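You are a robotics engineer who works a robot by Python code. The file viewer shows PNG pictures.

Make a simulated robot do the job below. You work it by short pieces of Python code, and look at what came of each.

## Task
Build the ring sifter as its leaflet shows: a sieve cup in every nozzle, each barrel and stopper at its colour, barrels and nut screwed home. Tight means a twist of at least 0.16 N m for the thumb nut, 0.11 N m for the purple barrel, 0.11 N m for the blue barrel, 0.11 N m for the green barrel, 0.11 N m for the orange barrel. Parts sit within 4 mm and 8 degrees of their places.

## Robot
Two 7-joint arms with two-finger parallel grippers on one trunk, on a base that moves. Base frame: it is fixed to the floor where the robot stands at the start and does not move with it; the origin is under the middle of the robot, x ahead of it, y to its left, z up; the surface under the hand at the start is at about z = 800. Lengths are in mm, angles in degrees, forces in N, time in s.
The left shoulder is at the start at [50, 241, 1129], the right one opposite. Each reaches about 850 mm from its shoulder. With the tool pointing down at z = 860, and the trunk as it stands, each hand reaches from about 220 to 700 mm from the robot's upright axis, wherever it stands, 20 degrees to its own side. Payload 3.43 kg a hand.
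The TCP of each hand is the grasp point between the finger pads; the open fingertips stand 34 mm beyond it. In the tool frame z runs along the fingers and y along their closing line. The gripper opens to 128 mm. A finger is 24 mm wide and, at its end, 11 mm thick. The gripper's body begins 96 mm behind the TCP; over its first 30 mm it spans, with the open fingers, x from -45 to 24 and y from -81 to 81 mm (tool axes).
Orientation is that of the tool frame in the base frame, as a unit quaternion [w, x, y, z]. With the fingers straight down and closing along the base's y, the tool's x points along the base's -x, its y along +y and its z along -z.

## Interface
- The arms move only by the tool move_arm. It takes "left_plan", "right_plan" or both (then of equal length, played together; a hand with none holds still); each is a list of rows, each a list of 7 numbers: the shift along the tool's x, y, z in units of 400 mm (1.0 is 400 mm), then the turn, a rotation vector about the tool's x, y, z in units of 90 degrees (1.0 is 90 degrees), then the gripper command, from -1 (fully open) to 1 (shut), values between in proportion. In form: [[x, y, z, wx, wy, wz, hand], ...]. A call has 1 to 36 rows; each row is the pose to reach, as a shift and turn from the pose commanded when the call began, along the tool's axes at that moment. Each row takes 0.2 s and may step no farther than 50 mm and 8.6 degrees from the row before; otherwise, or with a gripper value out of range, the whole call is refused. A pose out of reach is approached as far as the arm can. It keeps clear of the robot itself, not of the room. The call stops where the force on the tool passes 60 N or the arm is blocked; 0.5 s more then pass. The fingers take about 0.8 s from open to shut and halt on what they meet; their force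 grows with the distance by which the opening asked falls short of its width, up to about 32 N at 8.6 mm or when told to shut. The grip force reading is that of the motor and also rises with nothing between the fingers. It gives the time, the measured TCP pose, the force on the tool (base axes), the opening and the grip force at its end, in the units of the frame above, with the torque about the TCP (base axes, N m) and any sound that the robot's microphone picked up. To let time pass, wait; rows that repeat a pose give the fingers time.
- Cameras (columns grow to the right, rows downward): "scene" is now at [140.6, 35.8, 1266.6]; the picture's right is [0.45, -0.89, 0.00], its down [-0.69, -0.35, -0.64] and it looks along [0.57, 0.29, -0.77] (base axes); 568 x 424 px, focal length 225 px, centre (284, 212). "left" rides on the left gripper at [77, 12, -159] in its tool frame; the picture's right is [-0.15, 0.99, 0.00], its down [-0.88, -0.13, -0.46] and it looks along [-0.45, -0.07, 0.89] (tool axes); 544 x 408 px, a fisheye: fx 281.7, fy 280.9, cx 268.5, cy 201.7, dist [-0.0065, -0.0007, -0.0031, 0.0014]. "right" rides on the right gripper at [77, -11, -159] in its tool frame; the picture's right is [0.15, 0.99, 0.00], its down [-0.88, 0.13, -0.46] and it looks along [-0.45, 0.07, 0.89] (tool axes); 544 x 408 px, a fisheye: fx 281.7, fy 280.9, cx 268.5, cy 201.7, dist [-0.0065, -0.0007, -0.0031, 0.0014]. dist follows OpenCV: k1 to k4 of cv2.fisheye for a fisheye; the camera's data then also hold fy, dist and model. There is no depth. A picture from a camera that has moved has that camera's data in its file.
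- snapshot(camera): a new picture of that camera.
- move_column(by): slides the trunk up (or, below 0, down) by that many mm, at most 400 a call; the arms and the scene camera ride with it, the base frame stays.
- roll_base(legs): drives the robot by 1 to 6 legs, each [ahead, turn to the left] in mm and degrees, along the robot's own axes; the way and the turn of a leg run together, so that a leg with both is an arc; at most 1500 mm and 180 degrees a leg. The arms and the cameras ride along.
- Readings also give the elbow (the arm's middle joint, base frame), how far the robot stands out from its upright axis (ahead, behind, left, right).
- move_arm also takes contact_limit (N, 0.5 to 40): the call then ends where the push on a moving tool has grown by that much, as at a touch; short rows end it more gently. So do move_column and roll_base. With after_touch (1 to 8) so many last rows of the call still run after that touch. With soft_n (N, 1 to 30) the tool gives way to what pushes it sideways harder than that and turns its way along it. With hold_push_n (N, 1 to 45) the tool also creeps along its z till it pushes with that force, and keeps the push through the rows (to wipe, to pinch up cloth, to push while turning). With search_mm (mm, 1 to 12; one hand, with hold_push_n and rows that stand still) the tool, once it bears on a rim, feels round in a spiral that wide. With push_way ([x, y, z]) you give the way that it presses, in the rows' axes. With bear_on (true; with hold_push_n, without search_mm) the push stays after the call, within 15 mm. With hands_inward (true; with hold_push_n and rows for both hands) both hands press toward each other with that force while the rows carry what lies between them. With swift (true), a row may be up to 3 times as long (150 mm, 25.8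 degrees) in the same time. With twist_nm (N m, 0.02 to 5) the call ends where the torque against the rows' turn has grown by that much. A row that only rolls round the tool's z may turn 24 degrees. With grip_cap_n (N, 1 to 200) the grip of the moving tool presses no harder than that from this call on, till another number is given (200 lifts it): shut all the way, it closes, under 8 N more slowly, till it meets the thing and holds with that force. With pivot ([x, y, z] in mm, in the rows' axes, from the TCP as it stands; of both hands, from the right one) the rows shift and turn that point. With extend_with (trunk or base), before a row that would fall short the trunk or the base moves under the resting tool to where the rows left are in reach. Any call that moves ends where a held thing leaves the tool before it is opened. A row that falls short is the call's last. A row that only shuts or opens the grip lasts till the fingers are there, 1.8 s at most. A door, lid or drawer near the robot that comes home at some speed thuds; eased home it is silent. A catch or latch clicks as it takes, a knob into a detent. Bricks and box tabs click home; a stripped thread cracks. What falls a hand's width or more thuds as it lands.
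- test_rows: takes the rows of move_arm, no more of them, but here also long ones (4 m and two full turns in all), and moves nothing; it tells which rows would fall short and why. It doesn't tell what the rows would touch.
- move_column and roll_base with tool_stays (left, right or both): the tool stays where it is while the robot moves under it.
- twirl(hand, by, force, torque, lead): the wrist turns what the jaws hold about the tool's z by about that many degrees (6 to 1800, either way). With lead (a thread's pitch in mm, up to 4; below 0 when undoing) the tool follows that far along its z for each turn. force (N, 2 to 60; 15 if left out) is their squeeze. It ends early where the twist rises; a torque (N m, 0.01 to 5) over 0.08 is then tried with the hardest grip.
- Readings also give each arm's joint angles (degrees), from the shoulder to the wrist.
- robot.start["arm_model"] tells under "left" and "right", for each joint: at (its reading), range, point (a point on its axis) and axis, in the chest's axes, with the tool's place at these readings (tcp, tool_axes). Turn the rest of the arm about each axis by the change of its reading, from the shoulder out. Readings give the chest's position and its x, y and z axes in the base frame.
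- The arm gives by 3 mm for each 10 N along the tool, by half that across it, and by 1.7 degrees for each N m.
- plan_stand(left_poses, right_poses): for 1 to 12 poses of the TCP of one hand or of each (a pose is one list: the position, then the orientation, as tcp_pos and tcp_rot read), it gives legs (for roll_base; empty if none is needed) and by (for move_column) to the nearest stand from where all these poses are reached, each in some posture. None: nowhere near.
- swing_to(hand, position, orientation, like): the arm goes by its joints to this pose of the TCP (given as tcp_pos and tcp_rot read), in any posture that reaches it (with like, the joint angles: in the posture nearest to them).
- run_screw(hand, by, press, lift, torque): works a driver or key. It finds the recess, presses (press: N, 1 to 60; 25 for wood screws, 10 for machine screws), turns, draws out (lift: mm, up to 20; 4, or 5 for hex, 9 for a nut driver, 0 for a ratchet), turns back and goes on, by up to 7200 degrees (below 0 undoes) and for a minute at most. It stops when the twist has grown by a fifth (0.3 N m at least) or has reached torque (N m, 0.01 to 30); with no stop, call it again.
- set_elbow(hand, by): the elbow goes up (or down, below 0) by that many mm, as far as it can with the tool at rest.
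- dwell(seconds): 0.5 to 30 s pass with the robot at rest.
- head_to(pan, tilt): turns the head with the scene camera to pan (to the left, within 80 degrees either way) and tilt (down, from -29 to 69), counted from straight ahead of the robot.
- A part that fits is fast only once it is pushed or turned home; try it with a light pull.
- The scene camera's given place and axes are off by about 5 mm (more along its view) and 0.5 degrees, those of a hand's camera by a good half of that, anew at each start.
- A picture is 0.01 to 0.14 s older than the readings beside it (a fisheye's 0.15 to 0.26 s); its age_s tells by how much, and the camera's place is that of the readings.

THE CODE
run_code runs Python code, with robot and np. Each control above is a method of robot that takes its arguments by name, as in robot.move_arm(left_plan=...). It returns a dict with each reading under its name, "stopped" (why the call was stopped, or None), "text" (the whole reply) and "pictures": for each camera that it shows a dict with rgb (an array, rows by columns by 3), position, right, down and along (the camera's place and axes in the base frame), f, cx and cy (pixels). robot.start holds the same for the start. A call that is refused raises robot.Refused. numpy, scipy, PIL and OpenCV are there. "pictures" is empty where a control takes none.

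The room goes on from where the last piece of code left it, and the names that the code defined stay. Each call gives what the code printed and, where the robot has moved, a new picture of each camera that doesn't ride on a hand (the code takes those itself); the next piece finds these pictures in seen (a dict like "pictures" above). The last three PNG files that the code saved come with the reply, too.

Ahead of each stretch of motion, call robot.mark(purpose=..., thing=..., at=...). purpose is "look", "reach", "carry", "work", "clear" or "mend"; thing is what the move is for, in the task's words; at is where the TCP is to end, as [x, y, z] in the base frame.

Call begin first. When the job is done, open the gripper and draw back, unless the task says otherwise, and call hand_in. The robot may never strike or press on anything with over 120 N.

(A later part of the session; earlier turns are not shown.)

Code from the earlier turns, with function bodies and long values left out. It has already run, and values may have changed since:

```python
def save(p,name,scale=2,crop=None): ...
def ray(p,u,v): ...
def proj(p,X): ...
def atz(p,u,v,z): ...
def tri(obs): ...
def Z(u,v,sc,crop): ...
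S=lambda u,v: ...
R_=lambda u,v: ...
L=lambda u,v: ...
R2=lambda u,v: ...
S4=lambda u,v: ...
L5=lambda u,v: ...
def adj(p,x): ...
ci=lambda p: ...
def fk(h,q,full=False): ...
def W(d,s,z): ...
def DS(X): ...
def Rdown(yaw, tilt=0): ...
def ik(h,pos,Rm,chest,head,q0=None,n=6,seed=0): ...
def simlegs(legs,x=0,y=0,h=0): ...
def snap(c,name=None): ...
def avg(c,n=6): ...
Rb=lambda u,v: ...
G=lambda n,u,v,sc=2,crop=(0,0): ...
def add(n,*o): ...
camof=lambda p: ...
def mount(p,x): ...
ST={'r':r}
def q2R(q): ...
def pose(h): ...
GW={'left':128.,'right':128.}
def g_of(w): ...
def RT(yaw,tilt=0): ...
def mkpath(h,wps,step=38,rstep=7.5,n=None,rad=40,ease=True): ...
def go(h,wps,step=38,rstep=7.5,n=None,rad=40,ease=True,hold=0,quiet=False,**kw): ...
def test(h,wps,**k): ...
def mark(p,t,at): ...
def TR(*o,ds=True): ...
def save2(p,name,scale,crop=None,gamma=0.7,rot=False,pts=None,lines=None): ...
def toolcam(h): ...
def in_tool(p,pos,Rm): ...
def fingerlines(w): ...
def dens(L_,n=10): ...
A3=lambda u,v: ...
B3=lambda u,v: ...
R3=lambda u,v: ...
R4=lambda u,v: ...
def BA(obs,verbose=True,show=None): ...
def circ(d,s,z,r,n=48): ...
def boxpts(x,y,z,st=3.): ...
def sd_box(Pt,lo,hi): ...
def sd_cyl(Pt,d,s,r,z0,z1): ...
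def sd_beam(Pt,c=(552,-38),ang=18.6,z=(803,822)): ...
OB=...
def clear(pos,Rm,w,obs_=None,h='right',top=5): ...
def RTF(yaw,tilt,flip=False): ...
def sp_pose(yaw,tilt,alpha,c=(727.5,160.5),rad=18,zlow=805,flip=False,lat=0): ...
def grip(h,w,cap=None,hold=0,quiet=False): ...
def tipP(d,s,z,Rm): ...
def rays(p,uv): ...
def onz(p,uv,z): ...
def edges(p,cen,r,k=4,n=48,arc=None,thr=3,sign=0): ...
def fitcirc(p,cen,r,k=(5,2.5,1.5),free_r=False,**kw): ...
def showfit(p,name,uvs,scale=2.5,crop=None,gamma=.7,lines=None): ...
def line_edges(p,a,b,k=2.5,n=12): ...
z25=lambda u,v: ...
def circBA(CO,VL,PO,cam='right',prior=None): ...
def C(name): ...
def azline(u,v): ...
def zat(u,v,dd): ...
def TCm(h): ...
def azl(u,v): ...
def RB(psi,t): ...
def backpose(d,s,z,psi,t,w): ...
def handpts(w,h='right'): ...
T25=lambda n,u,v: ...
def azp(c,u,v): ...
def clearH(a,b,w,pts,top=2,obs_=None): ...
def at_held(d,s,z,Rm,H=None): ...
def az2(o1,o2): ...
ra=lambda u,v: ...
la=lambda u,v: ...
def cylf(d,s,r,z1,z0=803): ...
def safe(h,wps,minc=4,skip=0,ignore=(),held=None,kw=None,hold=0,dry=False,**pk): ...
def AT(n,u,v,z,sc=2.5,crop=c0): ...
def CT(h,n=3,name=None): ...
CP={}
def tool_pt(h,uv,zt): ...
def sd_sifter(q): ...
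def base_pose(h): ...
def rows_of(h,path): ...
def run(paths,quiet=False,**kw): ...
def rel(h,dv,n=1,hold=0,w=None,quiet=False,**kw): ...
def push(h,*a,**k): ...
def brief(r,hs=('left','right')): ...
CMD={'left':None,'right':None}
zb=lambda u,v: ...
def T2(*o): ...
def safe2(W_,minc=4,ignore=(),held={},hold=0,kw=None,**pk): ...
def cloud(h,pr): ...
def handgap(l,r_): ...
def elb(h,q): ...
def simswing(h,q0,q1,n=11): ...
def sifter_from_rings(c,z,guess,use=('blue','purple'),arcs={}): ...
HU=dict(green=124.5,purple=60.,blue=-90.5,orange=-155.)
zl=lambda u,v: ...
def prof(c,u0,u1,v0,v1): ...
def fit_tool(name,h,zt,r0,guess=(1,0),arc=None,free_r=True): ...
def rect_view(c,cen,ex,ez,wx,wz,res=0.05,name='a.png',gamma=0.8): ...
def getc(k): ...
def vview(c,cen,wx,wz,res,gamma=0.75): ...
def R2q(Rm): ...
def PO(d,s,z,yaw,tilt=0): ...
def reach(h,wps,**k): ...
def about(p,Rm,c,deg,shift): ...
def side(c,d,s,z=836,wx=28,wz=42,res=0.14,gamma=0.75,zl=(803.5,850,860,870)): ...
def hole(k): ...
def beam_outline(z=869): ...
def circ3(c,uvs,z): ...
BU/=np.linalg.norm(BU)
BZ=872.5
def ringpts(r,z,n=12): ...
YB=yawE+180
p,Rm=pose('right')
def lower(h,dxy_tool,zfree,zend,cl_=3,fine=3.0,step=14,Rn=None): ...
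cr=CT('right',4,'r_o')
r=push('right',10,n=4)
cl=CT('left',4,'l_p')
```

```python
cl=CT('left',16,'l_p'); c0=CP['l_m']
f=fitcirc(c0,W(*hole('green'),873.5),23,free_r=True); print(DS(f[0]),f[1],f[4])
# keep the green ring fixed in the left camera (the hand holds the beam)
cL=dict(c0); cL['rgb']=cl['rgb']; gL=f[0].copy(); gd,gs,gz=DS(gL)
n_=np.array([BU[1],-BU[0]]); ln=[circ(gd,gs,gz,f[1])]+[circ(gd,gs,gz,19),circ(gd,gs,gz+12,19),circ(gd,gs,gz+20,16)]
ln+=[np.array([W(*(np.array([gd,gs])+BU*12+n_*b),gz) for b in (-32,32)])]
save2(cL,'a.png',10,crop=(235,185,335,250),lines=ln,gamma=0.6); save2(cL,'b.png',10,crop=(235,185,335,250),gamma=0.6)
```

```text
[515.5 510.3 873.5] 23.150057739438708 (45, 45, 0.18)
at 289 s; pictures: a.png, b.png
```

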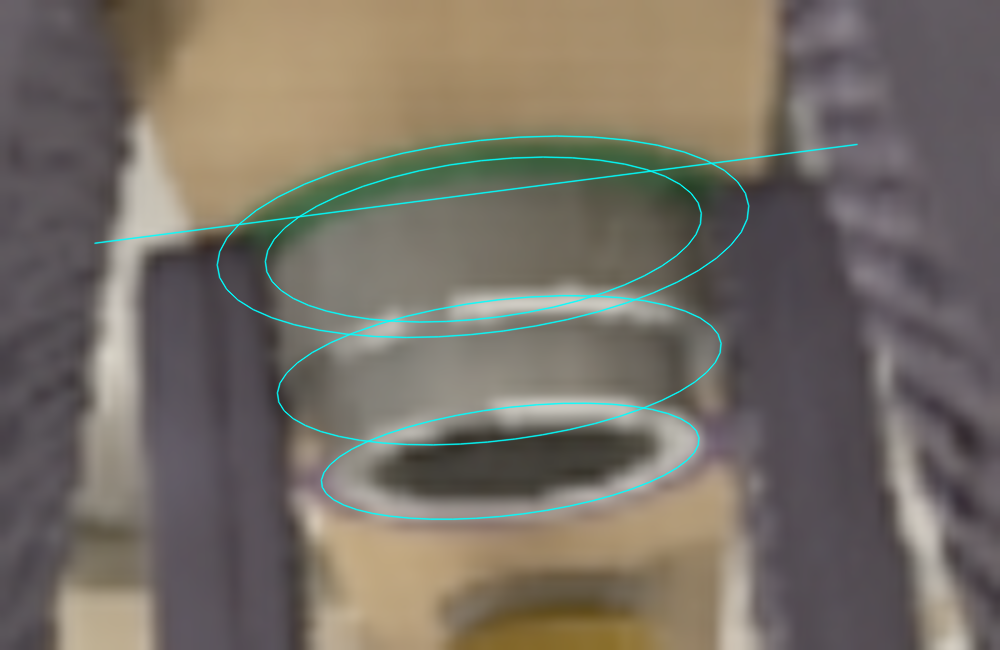

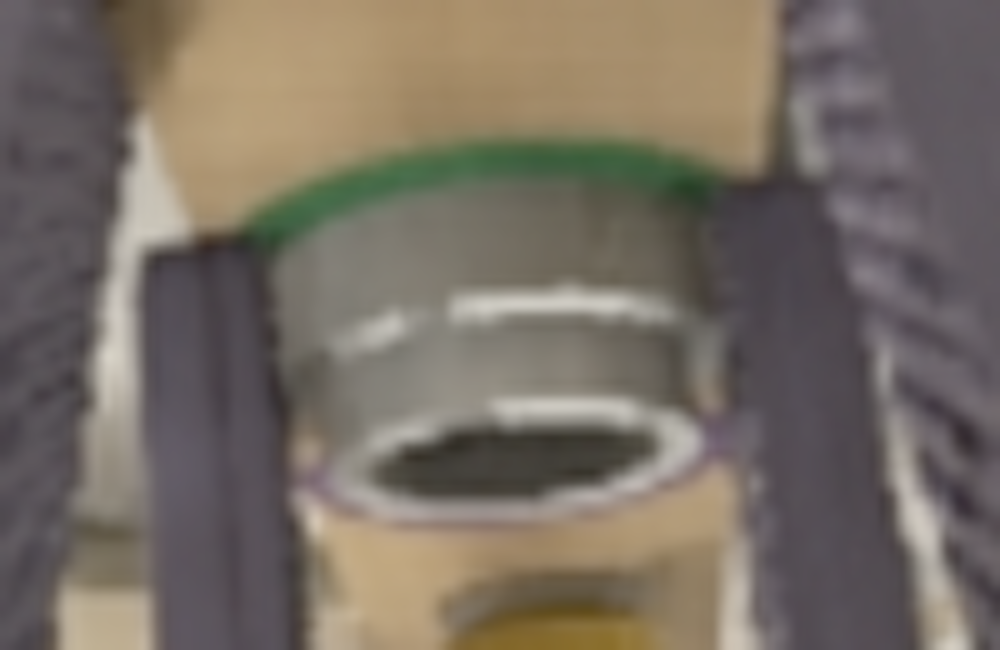

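```python
def tool_rows(h,dvs,w=None,**kw):
    rows=[[float(x)/400 for x in dv]+[0,0,0,g_of(GW[h] if w is None else w)] for dv in dvs]
    r=robot.move_arm(**{h+'_plan':rows},**kw); ST['r']=r; CMD[h]=None; brief(r,(h,)); return r
r=tool_rows('right',[(0,0,-2.5),(0,0,-4.8),(0,0,-4.8),(0,0,-4.8)]); brief(r,('left',))
cl=CT('left',8,'l_q'); cL['rgb']=cl['rgb']
save2(cL,'a.png',10,crop=(235,185,335,250),lines=ln,gamma=0.6)
```

```text
right DS [515.4 509.3 905.7] yaw 122.7 tilt 0.2 F [0.1 0.2 0.4] [0.02, -0.4, 0.68] T [-0.02, 0.03, 0.01] w 37.0 ff 32.2 q [81.7, -14.6, -88.6, 63.7, 81.1, -89.6, -34.4]
  t 290.0 stopped:  []
left DS [476.6 562.1 888.6] yaw -54.8 tilt 39.8 F [-0.4 -0.  -0.9] [0.0, 0.17, -0.68] T [0.13, 0.12, -0.01] w 47.2 ff 32.2 q [2.4, 53.1, -9.3, 123.9, 76.4, -71.2, -32.5]
  t 290.0 stopped:  []
at 290 s; pictures: scene, a.png
```

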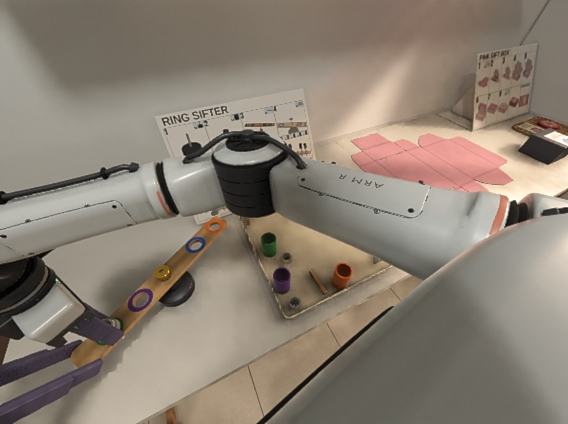

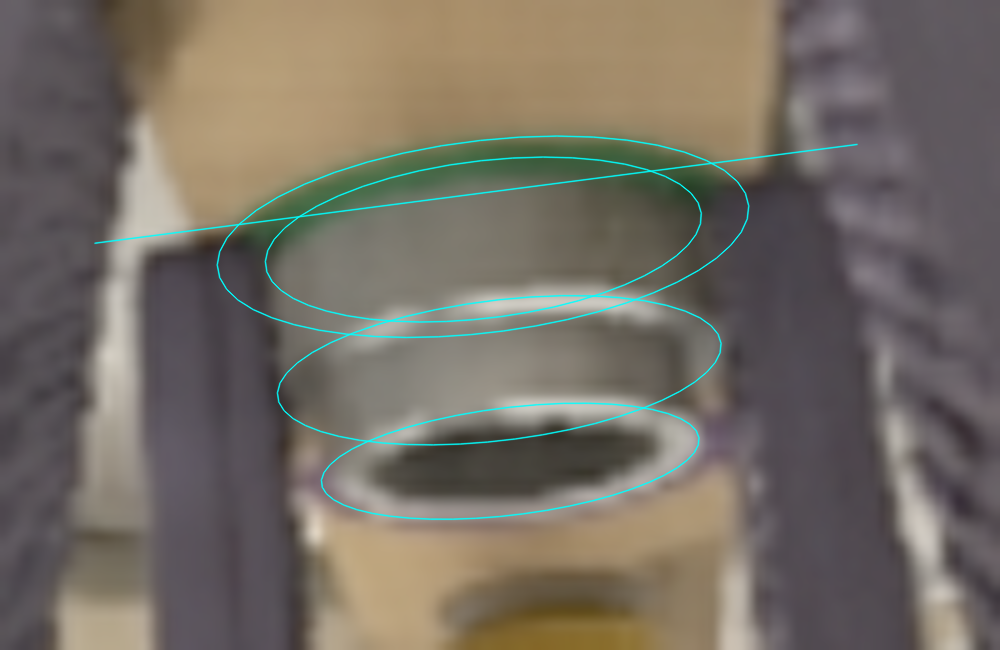

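```python
r=tool_rows('right',[(0,0,-1.6)]*3); brief(r,('left',))
cl=CT('left',8,'l_r'); cL['rgb']=cl['rgb']
save2(cL,'a.png',10,crop=(235,185,335,250),lines=ln,gamma=0.6)
```

```text
right DS [516.1 510.9 906.8] yaw 122.7 tilt 0.2 F [-1.2 -0.3 -0.6] [-0.28, -0.71, 0.0] T [-0.01, -0.02, 0.0] w 37.0 ff 32.1 q [81.8, -14.8, -88.5, 63.4, 81.2, -89.7, -34.5]
  t 290.8 stopped:  []
left DS [476.7 562.4 888.6] yaw -54.6 tilt 39.7 F [ 0.3  0.  -0.5] [0.25, 0.61, -0.51] T [0.09, 0.1, 0.05] w 47.2 ff 31.7 q [2.3, 53.1, -9.2, 123.9, 76.4, -71.1, -32.5]
  t 290.8 stopped:  []
at 291 s; pictures: scene, a.png
```

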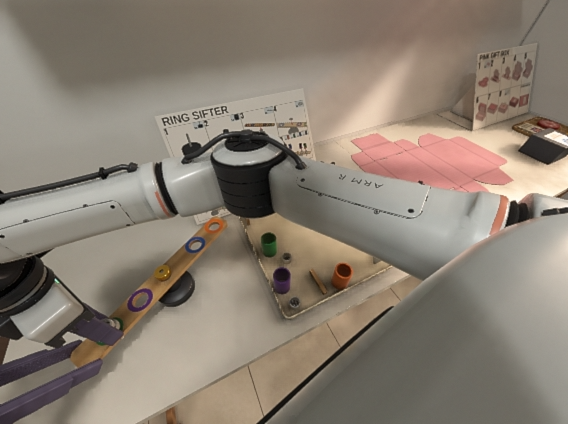

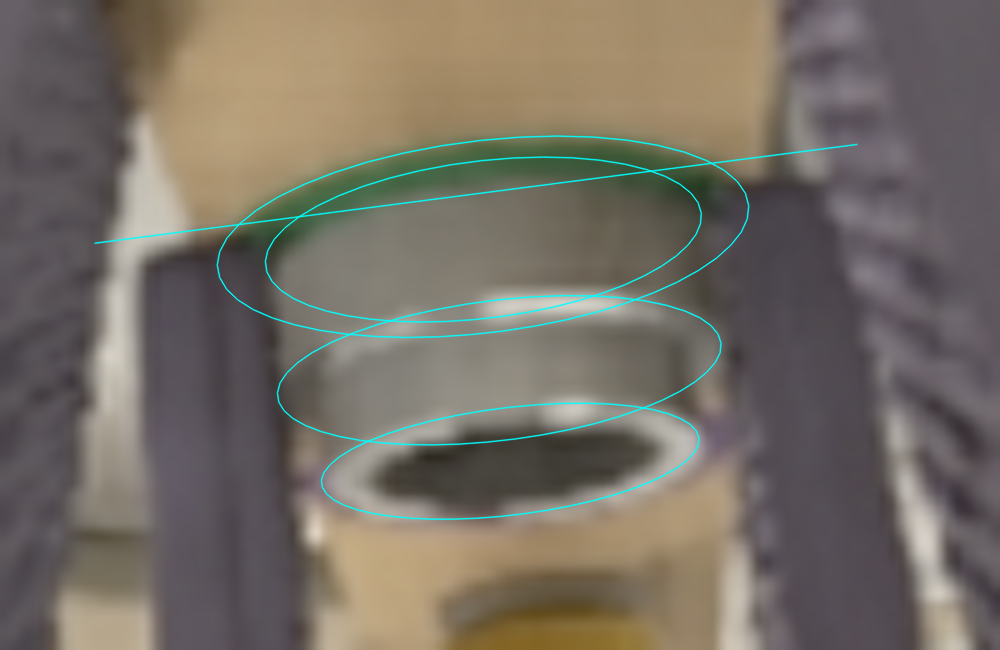

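```python
r=tool_rows('right',[(0,0,-1.6)]*3); brief(r,('left',))
cl=CT('left',8,'l_r'); cL['rgb']=cl['rgb']
save2(cL,'a.png',10,crop=(235,185,335,250),lines=ln,gamma=0.6)
```

```text
right DS [516.  510.  906.2] yaw 122.7 tilt 0.2 F [-0.8 -0.1 -1.2] [-0.2, -0.04, -0.46] T [-0.01, 0.03, 0.0] w 37.0 ff 31.6 q [81.8, -14.7, -88.5, 63.5, 81.2, -89.7, -34.4]
  t 291.5 stopped:  []
left DS [476.6 562.4 888.6] yaw -54.7 tilt 40.0 F [ 0.   0.6 -0.8] [0.07, 0.44, 0.21] T [0.07, 0.07, 0.06] w 47.2 ff 31.7 q [2.3, 53.1, -9.1, 124.0, 76.4, -71.1, -32.5]
  t 291.5 stopped:  []
at 292 s; pictures: scene, a.png
```

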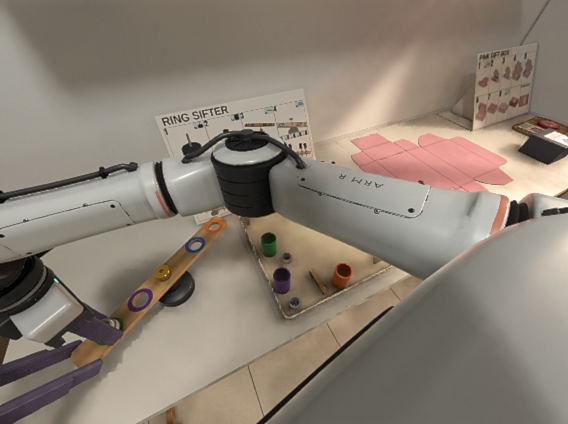

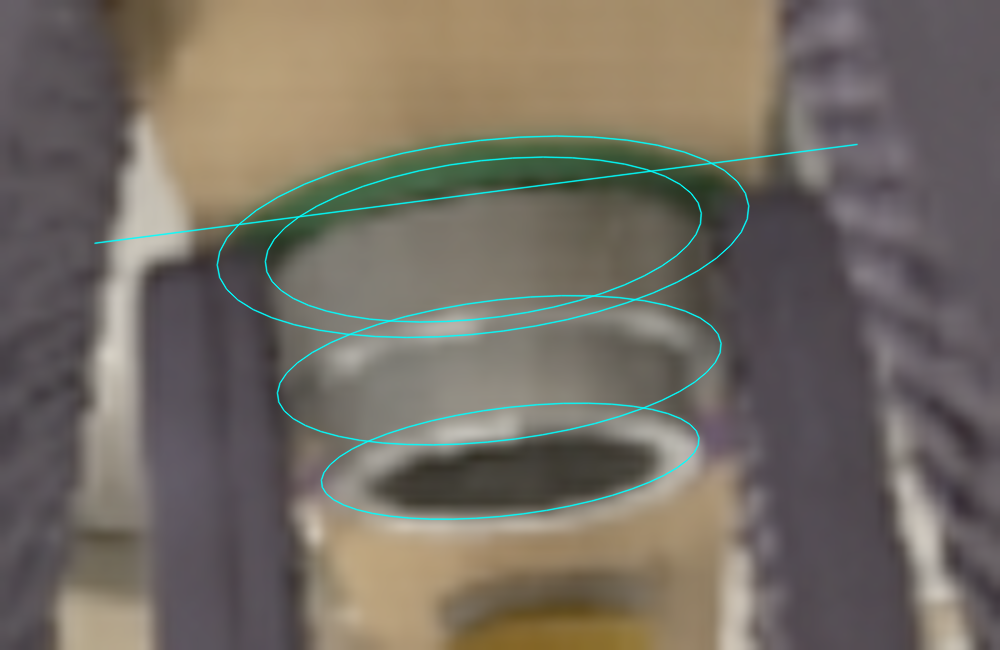

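```python
r=robot.move_arm(right_plan=[[0,0,0,0,0,0,g_of(42)],[0,0,-2.0/400,0,0,0,g_of(42)]]); ST['r']=r; GW['right']=42; brief(r,('right',))
cl=CT('left',12,'l_s'); cL['rgb']=cl['rgb']
save2(cL,'a.png',10,crop=(235,185,335,250),lines=ln,gamma=0.6)
```

```text
right DS [515.7 510.5 910.5] yaw 122.7 tilt 0.2 F [0.3 0.3 0.1]  T [-0.01, 0.03, -0.02] w 42.3 ff 0.0 q [82.1, -14.7, -88.2, 63.6, 81.4, -90.1, -34.4]
  t 292.7 stopped:  []
at 293 s; pictures: scene, a.png
```

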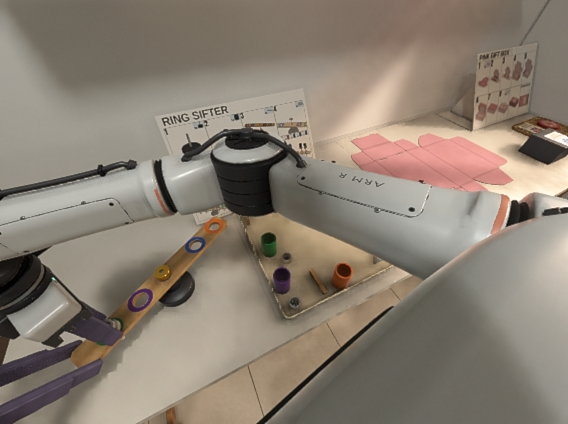

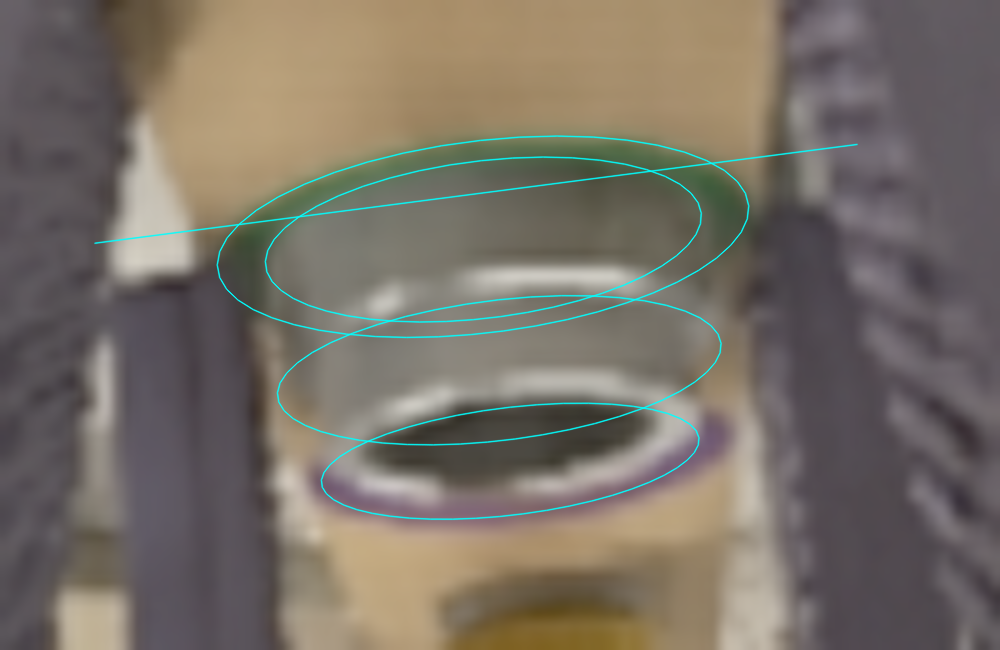

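```python
r=grip('right',0,cap=30,quiet=True)
r=push('right',16,n=5); brief(r,('left',))
cl=CT('left',8,'l_t'); cL['rgb']=cl['rgb']
save2(cL,'a.png',10,crop=(235,185,335,250),lines=ln,gamma=0.6)
```

```text
right DS [516.1 509.3 909.3] yaw 122.9 tilt 0.3 F [-0.9 -3.4 17.9] [-0.67, -2.3, 12.79] T [-0.23, 0.08, 0.0] w 37.0 ff 32.2 q [81.8, -14.9, -88.2, 63.1, 81.2, -90.1, -34.7]
  t 295.0 stopped:  []
left DS [477.7 561.5 886.5] yaw -54.8 tilt 39.9 F [ 1.4  2.5 -3.5] [0.78, 1.39, -1.96] T [0.07, -0.06, 0.03] w 47.2 ff 31.7 q [1.9, 52.9, -9.2, 123.7, 76.3, -70.7, -33.0]
  t 295.0 stopped:  []
at 295 s; pictures: scene, a.png
```

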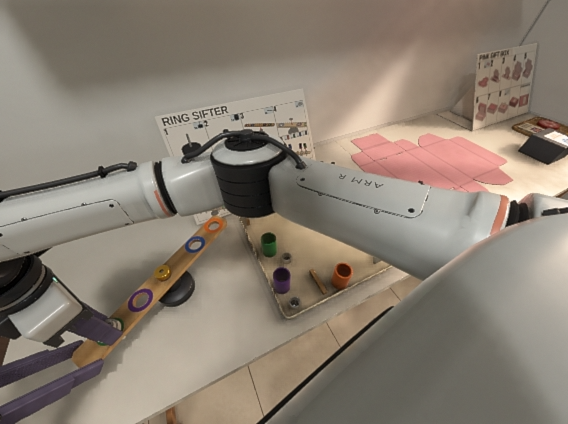

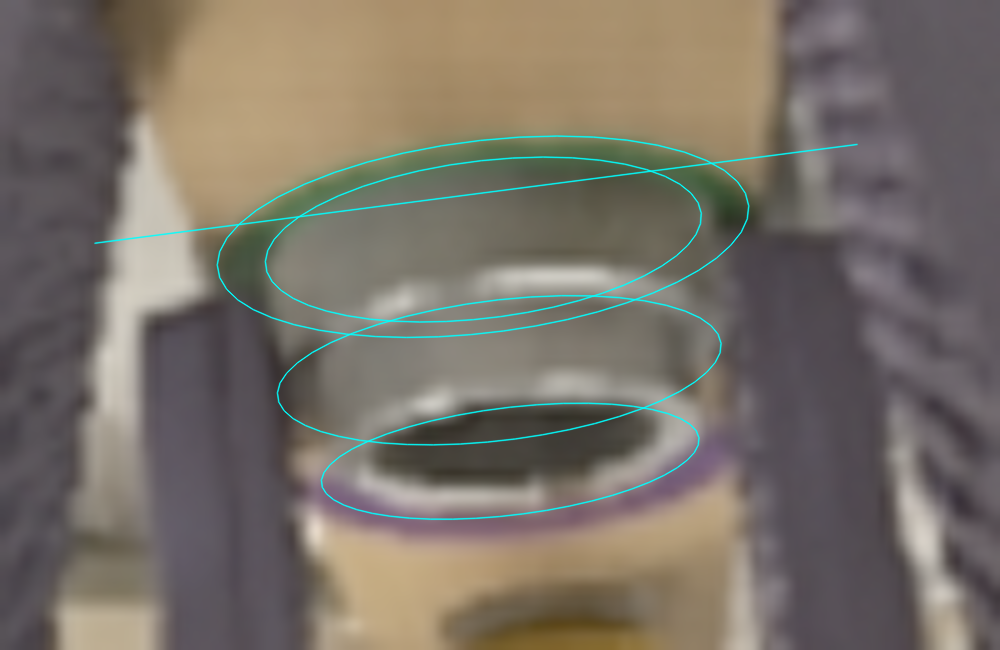

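```python
r=tool_rows('right',[(0,0,-5),(0,0,-9.5),(0,0,-11.5),(0,0,-11.5),(0,0,-11.5)]); brief(r,('left',))
cl=CT('left',8,'l_u'); cL['rgb']=cl['rgb']
save2(cL,'a.png',10,crop=(235,185,335,250),lines=ln,gamma=0.6)
```

```text
right DS [516.5 510.7 912.3] yaw 122.8 tilt 0.2 F [ 0.4 -0.2 -0.3] [-0.05, -0.71, -0.56] T [-0.03, -0.01, -0.01] w 37.0 ff 32.6 q [82.1, -14.7, -87.8, 63.8, 81.2, -90.5, -34.2]
  t 296.1 stopped:  []
left DS [479.2 562.7 888.6] yaw -54.8 tilt 39.8 F [-0.5  0.5  0.3] [-0.24, 0.61, -0.29] T [0.13, 0.2, -0.04] w 47.2 ff 31.9 q [2.4, 53.1, -9.2, 124.0, 76.5, -71.2, -32.4]
  t 296.1 stopped:  []
at 296 s; pictures: scene, a.png
```

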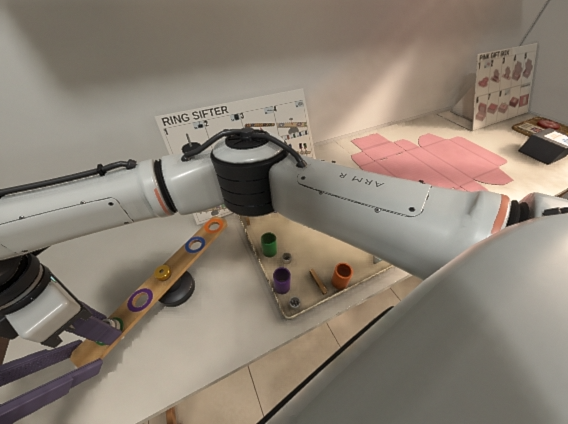

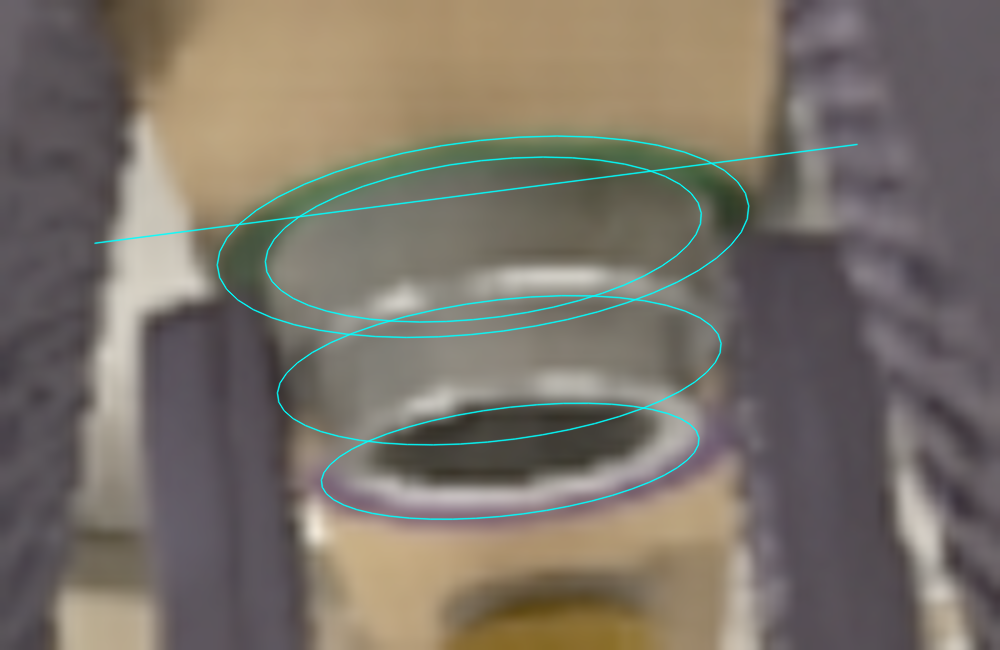

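```python
r=tool_rows('right',[(0,0,-2.0)]*3); brief(r,('left',))
cl=CT('left',8,'l_v'); cL['rgb']=cl['rgb']
save2(cL,'a.png',10,crop=(235,185,335,250),lines=ln,gamma=0.6)
```

```text
right DS [514.9 509.6 914.9] yaw 122.8 tilt 0.2 F [ 0.1  0.1 -0.7] [0.65, 0.31, -0.42] T [-0.03, 0.02, -0.01] w 37.0 ff 31.5 q [82.3, -14.7, -87.7, 63.8, 81.3, -90.6, -34.2]
  t 296.8 stopped:  []
left DS [479.2 562.7 888.2] yaw -54.7 tilt 39.8 F [-0.4 -0.1  0.5] [-0.14, -0.01, -0.14] T [0.12, 0.1, -0.01] w 47.2 ff 31.5 q [2.3, 53.1, -9.2, 123.9, 76.5, -71.2, -32.6]
  t 296.8 stopped:  []
at 297 s; pictures: scene, a.png
```

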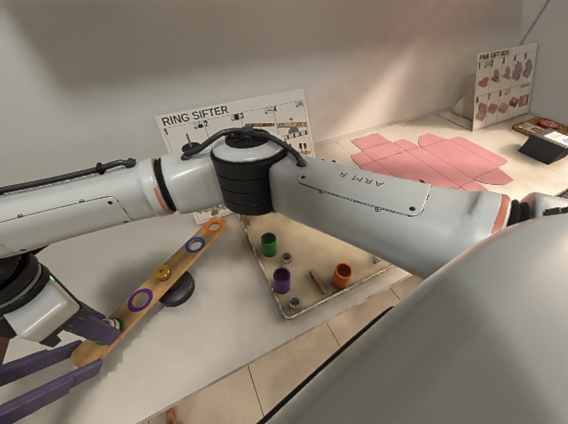

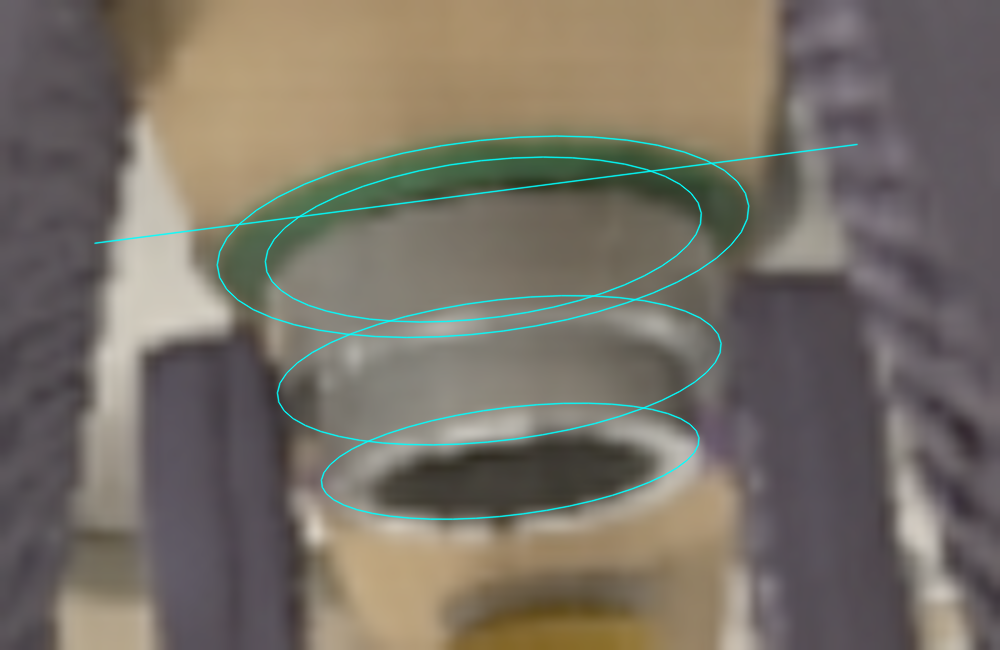

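```python
def fit_near(c,d,s,z,r,half=80,k=(5,2.5,1.5),sign=1,far=False):
    cp=DS(c['position']); a=np.degrees(np.arctan2(cp[1]-s,cp[0]-d))+(180 if far else 0)
    f=fitcirc(c,W(d,s,z),r,k=k,sign=sign,arc=[(a-half,a+half)],n=72); return DS(f[0]),f[4]
print(fit_near(CP['r_l'],441,-8,868,12.4),fit_near(CP['r_k'],441,-8,868,12.4),fit_near(CP['r_l'],438,-61,868,12.4),fit_near(CP['r_k'],438,-61,868,12.4))
mark('clear','nozzle',W(515,510,960))
r=tool_rows('right',[(0,0,2.8)])
r=grip('right',48,quiet=True)
OB['ng']=cylf(515.5,510,19,891,826); OB['n2']=cylf(438.8,-60.5,19.5,869)
rw=[(W(515,508,955),RT(120),50),(W(480,100,965),RT(98),52),(W(441,-50,955),RT(90),52),(W(438.8,-60.5,928),RT(90),52)]
mark('reach','nozzle',W(438.8,-60.5,889.5))
r=safe('right',rw,minc=3,hold=2,step=44,rad=40)
cr=CT('right',4,'r_w'); e,q=fit_near(cr,438.8,-60.5,868,12.4); print(e,q)
save2(cr,'a.png',6,crop=(200,90,330,230),gamma=0.9,lines=[circ(*e,12.4)])
```

```text
(array([441.9,  -9.3, 868. ]), (32, 32, 0.27)) (array([440.6,  -8.5, 868. ]), (32, 32, 0.2)) (array([438.9, -60.5, 868. ]), (32, 32, 0.26)) (array([437.6, -59.9, 868. ]), (32, 32, 0.21))
right DS [515.3 509.5 912.2] yaw 122.8 tilt 0.1 F [-0.7 -0.  -0.4]  T [0.0, -0.02, 0.01] w 37.0 ff 31.3 q [82.0, -14.7, -87.8, 63.7, 81.1, -90.4, -34.3]
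  t 297.4 stopped:  []
clear (5.2, 'fR', 'ng', 0) rows 17 
right DS [437.9 -59.1 928.4] yaw 89.9 tilt 0.4 F [-0.4  0.4 -0.6] [-0.13, -0.02, -0.55] T [0.02, -0.02, 0.02] w 51.8 ff 0.0 q [74.6, 106.0, -83.0, 138.3, 87.0, -81.9, -47.1]
  t 302.0 stopped:  []
[438.3 -59.6 868. ] (29, 30, 0.22)
at 302 s; pictures: scene, a.png
```

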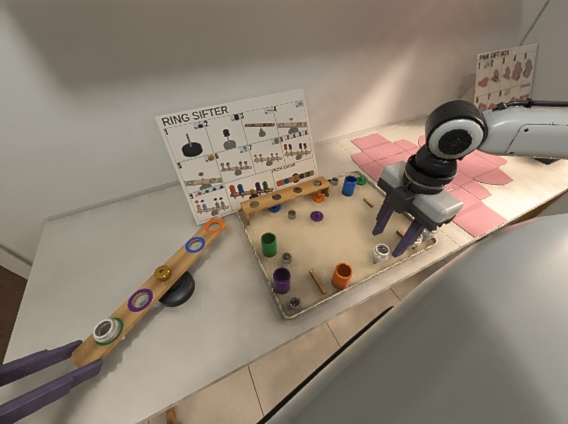

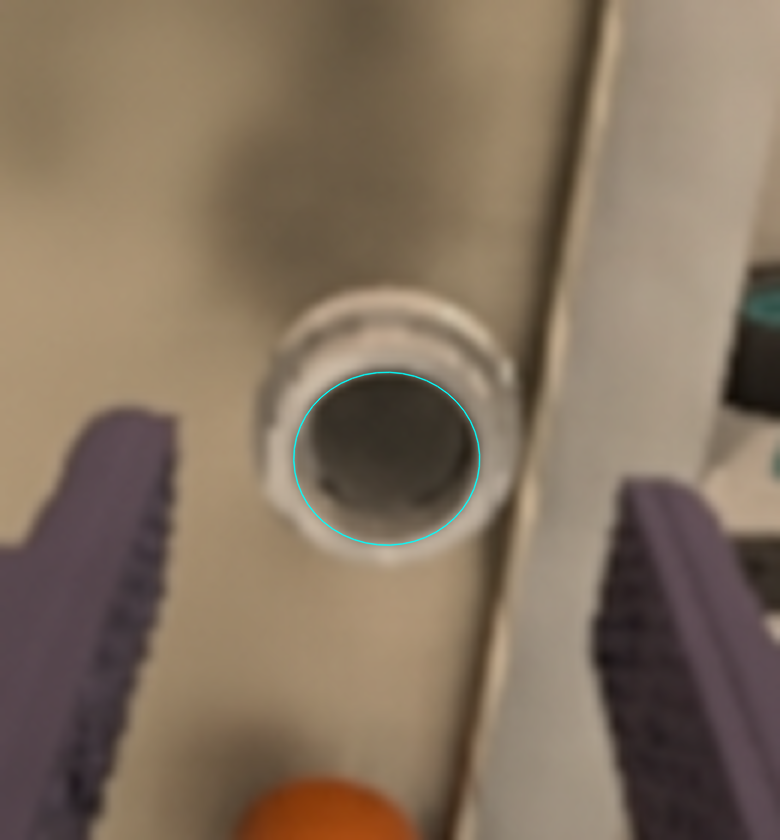

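```python
for nm,gs_ in {'n3':(435,-166),'n4':(436,-220)}.items():
    try: print(nm,fit_near(cr,*gs_,868,12.4,k=(9,3,1.5)))
    except Exception as ex: print(nm,ex)
save2(cr,'c.png',2.2,lines=[circ(435,-166,868,12.4),circ(436,-220,868,12.4)])
def pick_noz(e,key,z=889.5):
    p,Rm=pose('right'); t=W(e[0]+0.3,e[1],z); CMD['right']=None
    OB[key]=cylf(e[0],e[1],19,869)
    r=safe('right',[(np.r_[t[:2],p[2]-14],Rm,None),(t,Rm,None)],minc=3,step=15,hold=1)
    r=grip('right',0,cap=30); del OB[key]
    c=CT('right',3,'r_noz'); p,Rm=pose('right'); f=fit_near(c,*DS(p)[:2],p[2]-21.5,12.4); off=Rm.T@(W(*f[0])-p); print('in hand',off.round(1),f[1])
    save2(c,'a.png',7,crop=(205,125,325,245),gamma=0.9,lines=[circ(*f[0],12.4)])
    assert 35.5<r['right_gripper_width']<38.5
    return off
offN=pick_noz(e,'n2')
NOZ=np.r_[ringpts(2,86),ringpts(8,67),ringpts(13,51),ringpts(19,39),ringpts(19,29)]
HP={'green':np.array([515.6,510.]),'purple':np.array([552.6,456.8])}
def carry_noz(k,lift=955):
    g=HP[k]; p=DS(pose('right')[0])
    mark('carry','nozzle',W(*g,911))
    rw=[(W(p[0]+1,p[1],lift),None,0),(W(p[0]+45,p[1]+90,992),RT(98),0),(W(g[0]-10,g[1]-35,990),RT(YB-4),0),(W(*g,969),RT(YB-3),0)]
    r=safe('right',rw,held=NOZ,minc=-0.5,hold=2,step=44,rad=45)
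    c=CT('right',4,'r_hov'); p,Rm=pose('right')
    o=sifter_from_rings(c,870.5,{k:g},use=(k,),arcs={k:[(-54.6-110,-54.6+110)]}); off=Rm.T@(W(*o[k],870.5)-p); print('hole in tool',off.round(1))
    save2(c,'b.png',4,crop=(140,20,400,250),lines=[circ(*o[k],870.5,23)])
    return off
offH=carry_noz('purple')
```

```text
n3 (array([ 434.5, -160.1,  868. ]), (32, 32, 0.29))
n4 (array([ 436., -220.,  868.]), (0, 0, nan))
clear (7.3, 'fL', 'n2', 4) rows 5 
right DS [437.7 -57.5 887.7] yaw 90.2 tilt 0.2 F [ 0.3  0.3 -0.7]  T [-0.05, -0.04, -0.01] w 51.8 ff 0.1 q [69.9, 103.8, -88.2, 137.0, 80.1, -74.7, -45.3]
  t 303.4 stopped:  []
right DS [437.4 -59.  890.2] yaw 89.9 tilt 0.3 F [0.3 0.5 0.1] [0.08, -0.28, 0.09] T [0.0, -0.04, -0.03] w 36.7 ff 32.5 q [69.9, 103.9, -88.1, 137.0, 80.2, -74.8, -45.3]
  t 304.7 stopped:  []
in hand [ 1.7  0.2 21.5] (31, 32, 0.2)
clear (7.9, 'held', 'floor', 0) rows 16 
right DS [553.7 453.3 967.4] yaw 121.9 tilt 0.1 F [-0.3  0.6  0.7] [0.11, 0.6, -0.31] T [0.0, 0.0, 0.01] w 36.7 ff 31.8 q [86.5, -3.9, -82.8, 72.3, 84.3, -96.2, -36.1]
  t 308.5 stopped:  []
purple [552.1 457.2 870.5] 22.79 (27, 28, 0.13)
hole in tool [-4.3 -0.9 96.9]
at 308 s; pictures: scene, c.png, a.png, b.png
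```

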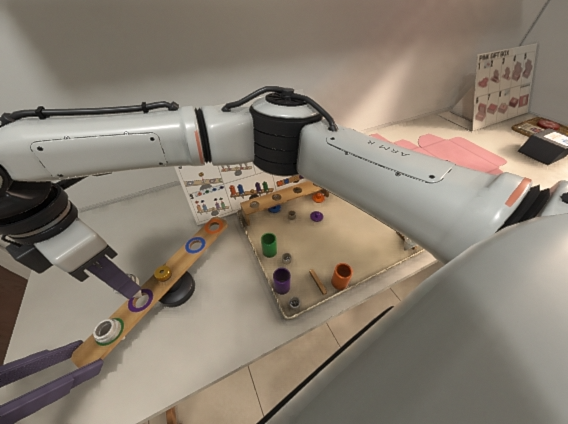

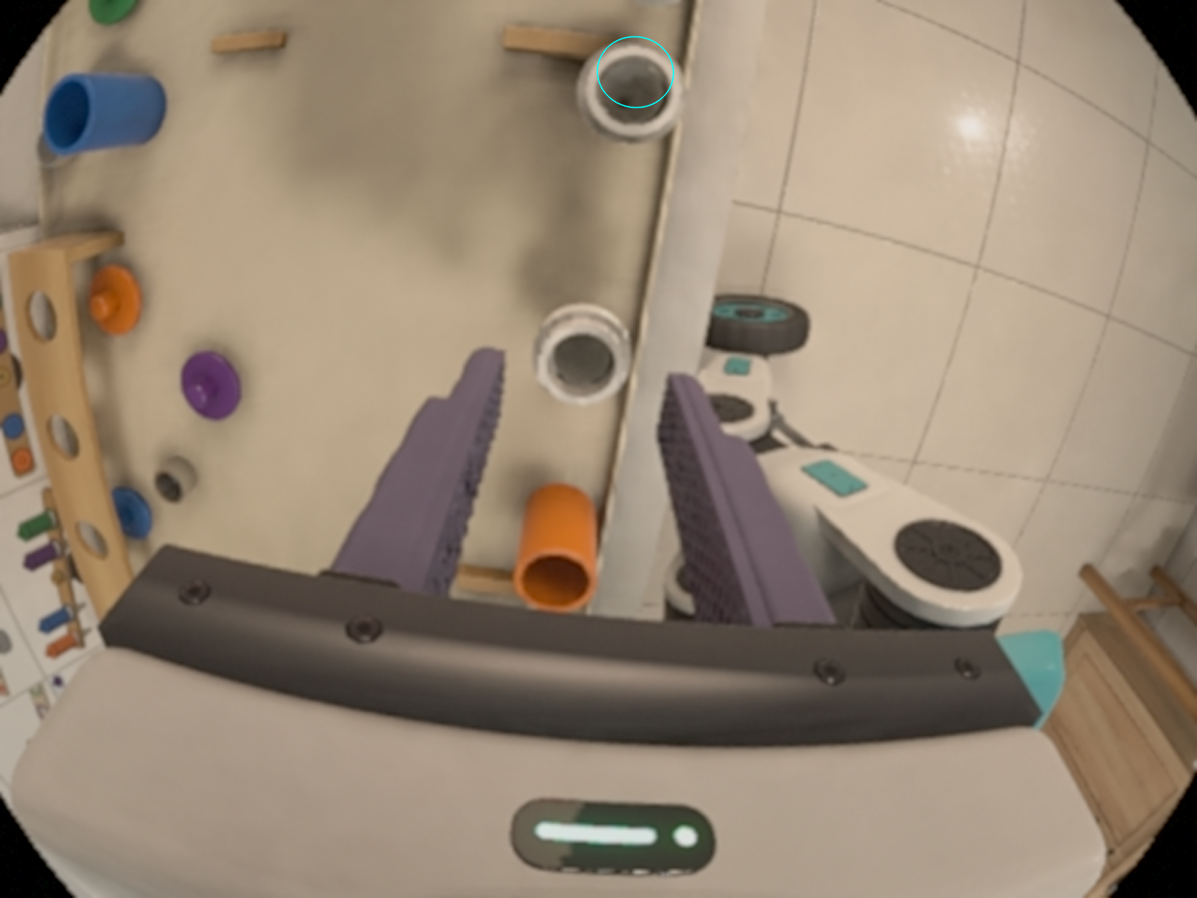

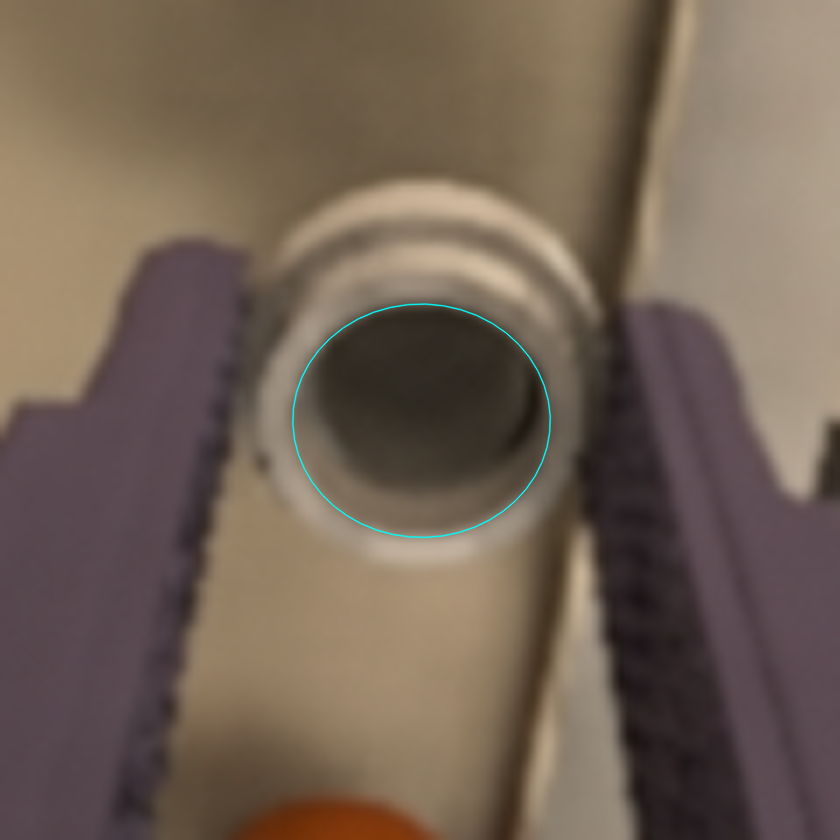

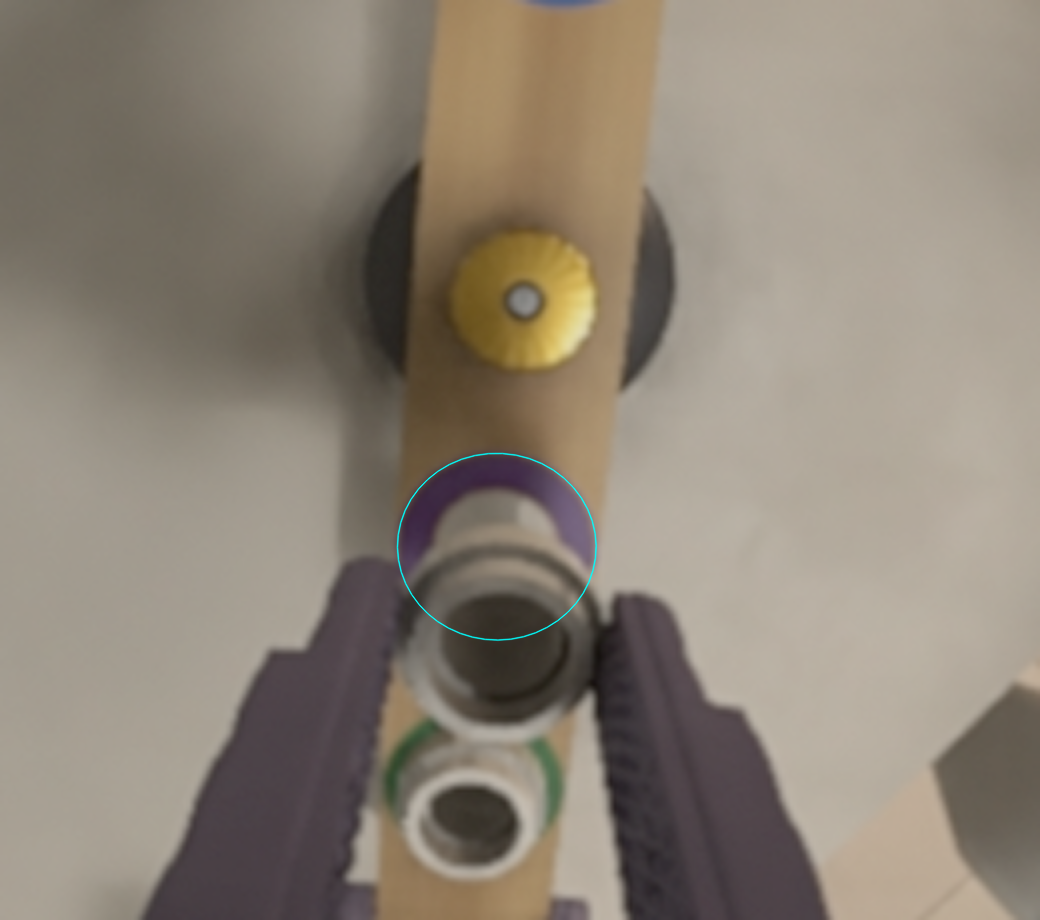

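```python
r=lower('right',[-5.7,-0.9],928,906,cl_=4,fine=4); brief(r,('left',))
cl=CT('left',4,'l_x'); cr=CT('right',4,'r_x'); cL['rgb']=cl['rgb']
save2(cL,'a.png',10,crop=(235,195,335,270),gamma=0.6)
```

```text
right DS [551.3 457.7 910.2] yaw 121.9 tilt 0.3 F [ 0.3 -0.7  0.6]  T [-0.05, -0.06, 0.05] w 36.7 ff 32.0 q [80.8, -4.8, -86.3, 70.7, 79.8, -91.3, -36.7]
  t 311.5 stopped: stopped in row 6 (right hand): the force on the tool changed by as much as was asked; the commanded pose now l []
left DS [477.4 561.7 887.2] yaw -54.8 tilt 39.9 F [ 0.3 -0.3  1. ]  T [0.04, 0.02, 0.01] w 47.2 ff 31.9 q [2.0, 53.0, -9.1, 123.8, 76.4, -70.9, -32.9]
  t 311.5 stopped: stopped in row 6 (right hand): the force on the tool changed by as much as was asked; the commanded pose now l []
at 311 s; pictures: scene, a.png
```

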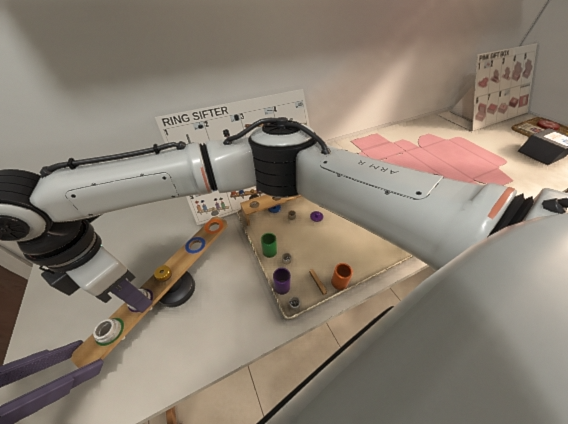

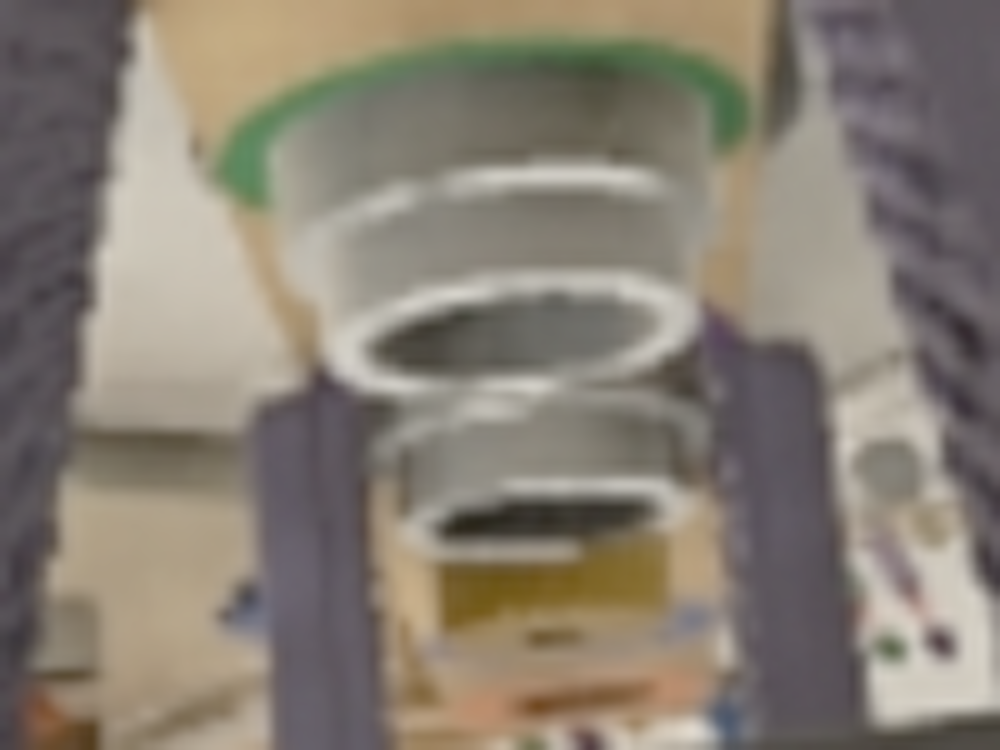

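```python
HP['purple']=np.array([552.,457.2])
def leave_to_noz(k,e0,key):
    p=DS(pose('right')[0]); mark('clear','nozzle',W(p[0],p[1],955))
    r=grip('right',48,quiet=True); OB['n'+k[0]]=cylf(p[0],p[1],19,891,826); OB[key]=cylf(*e0,19.5,869)
    rw=[(W(p[0],p[1]-2,955),RT(120),50),(W((p[0]+e0[0])/2,60,962),RT(98),52),(W(e0[0]+3,e0[1]+12,955),RT(90),52),(W(*e0,928),RT(90),52)]
    mark('reach','nozzle',W(*e0,889.5))
    r=safe('right',rw,minc=3,hold=2,step=44,rad=40)
    c=CT('right',4,'r_w'); e,q=fit_near(c,*e0,868,12.4,k=(7,3,1.5)); print(e,q)
    save2(c,'c.png',3.5,crop=(140,0,400,250),gamma=0.9,lines=[circ(*e,12.4)])
    return e
e=leave_to_noz('purple',(435,-160),'n3')
print(fit_near(CP['r_w'],435,-214,868,12.4,k=(9,3,1.5)))
```

```text
clear (5.5, 'fL', 'np', 0) rows 18 
right DS [ 439.7 -161.3  926.4] yaw 90.2 tilt 0.6 F [-0.7 -1.   0.5] [0.02, 0.17, -0.68] T [0.01, 0.0, 0.0] w 51.6 ff 0.1 q [73.1, 116.7, -84.2, 125.2, 90.8, -77.4, -71.3]
  t 316.3 stopped:  []
[ 436.  -160.2  868. ] (32, 32, 0.33)
(array([ 436. , -214.5,  868. ]), (32, 32, 0.22))
at 316 s; pictures: scene, c.png
```

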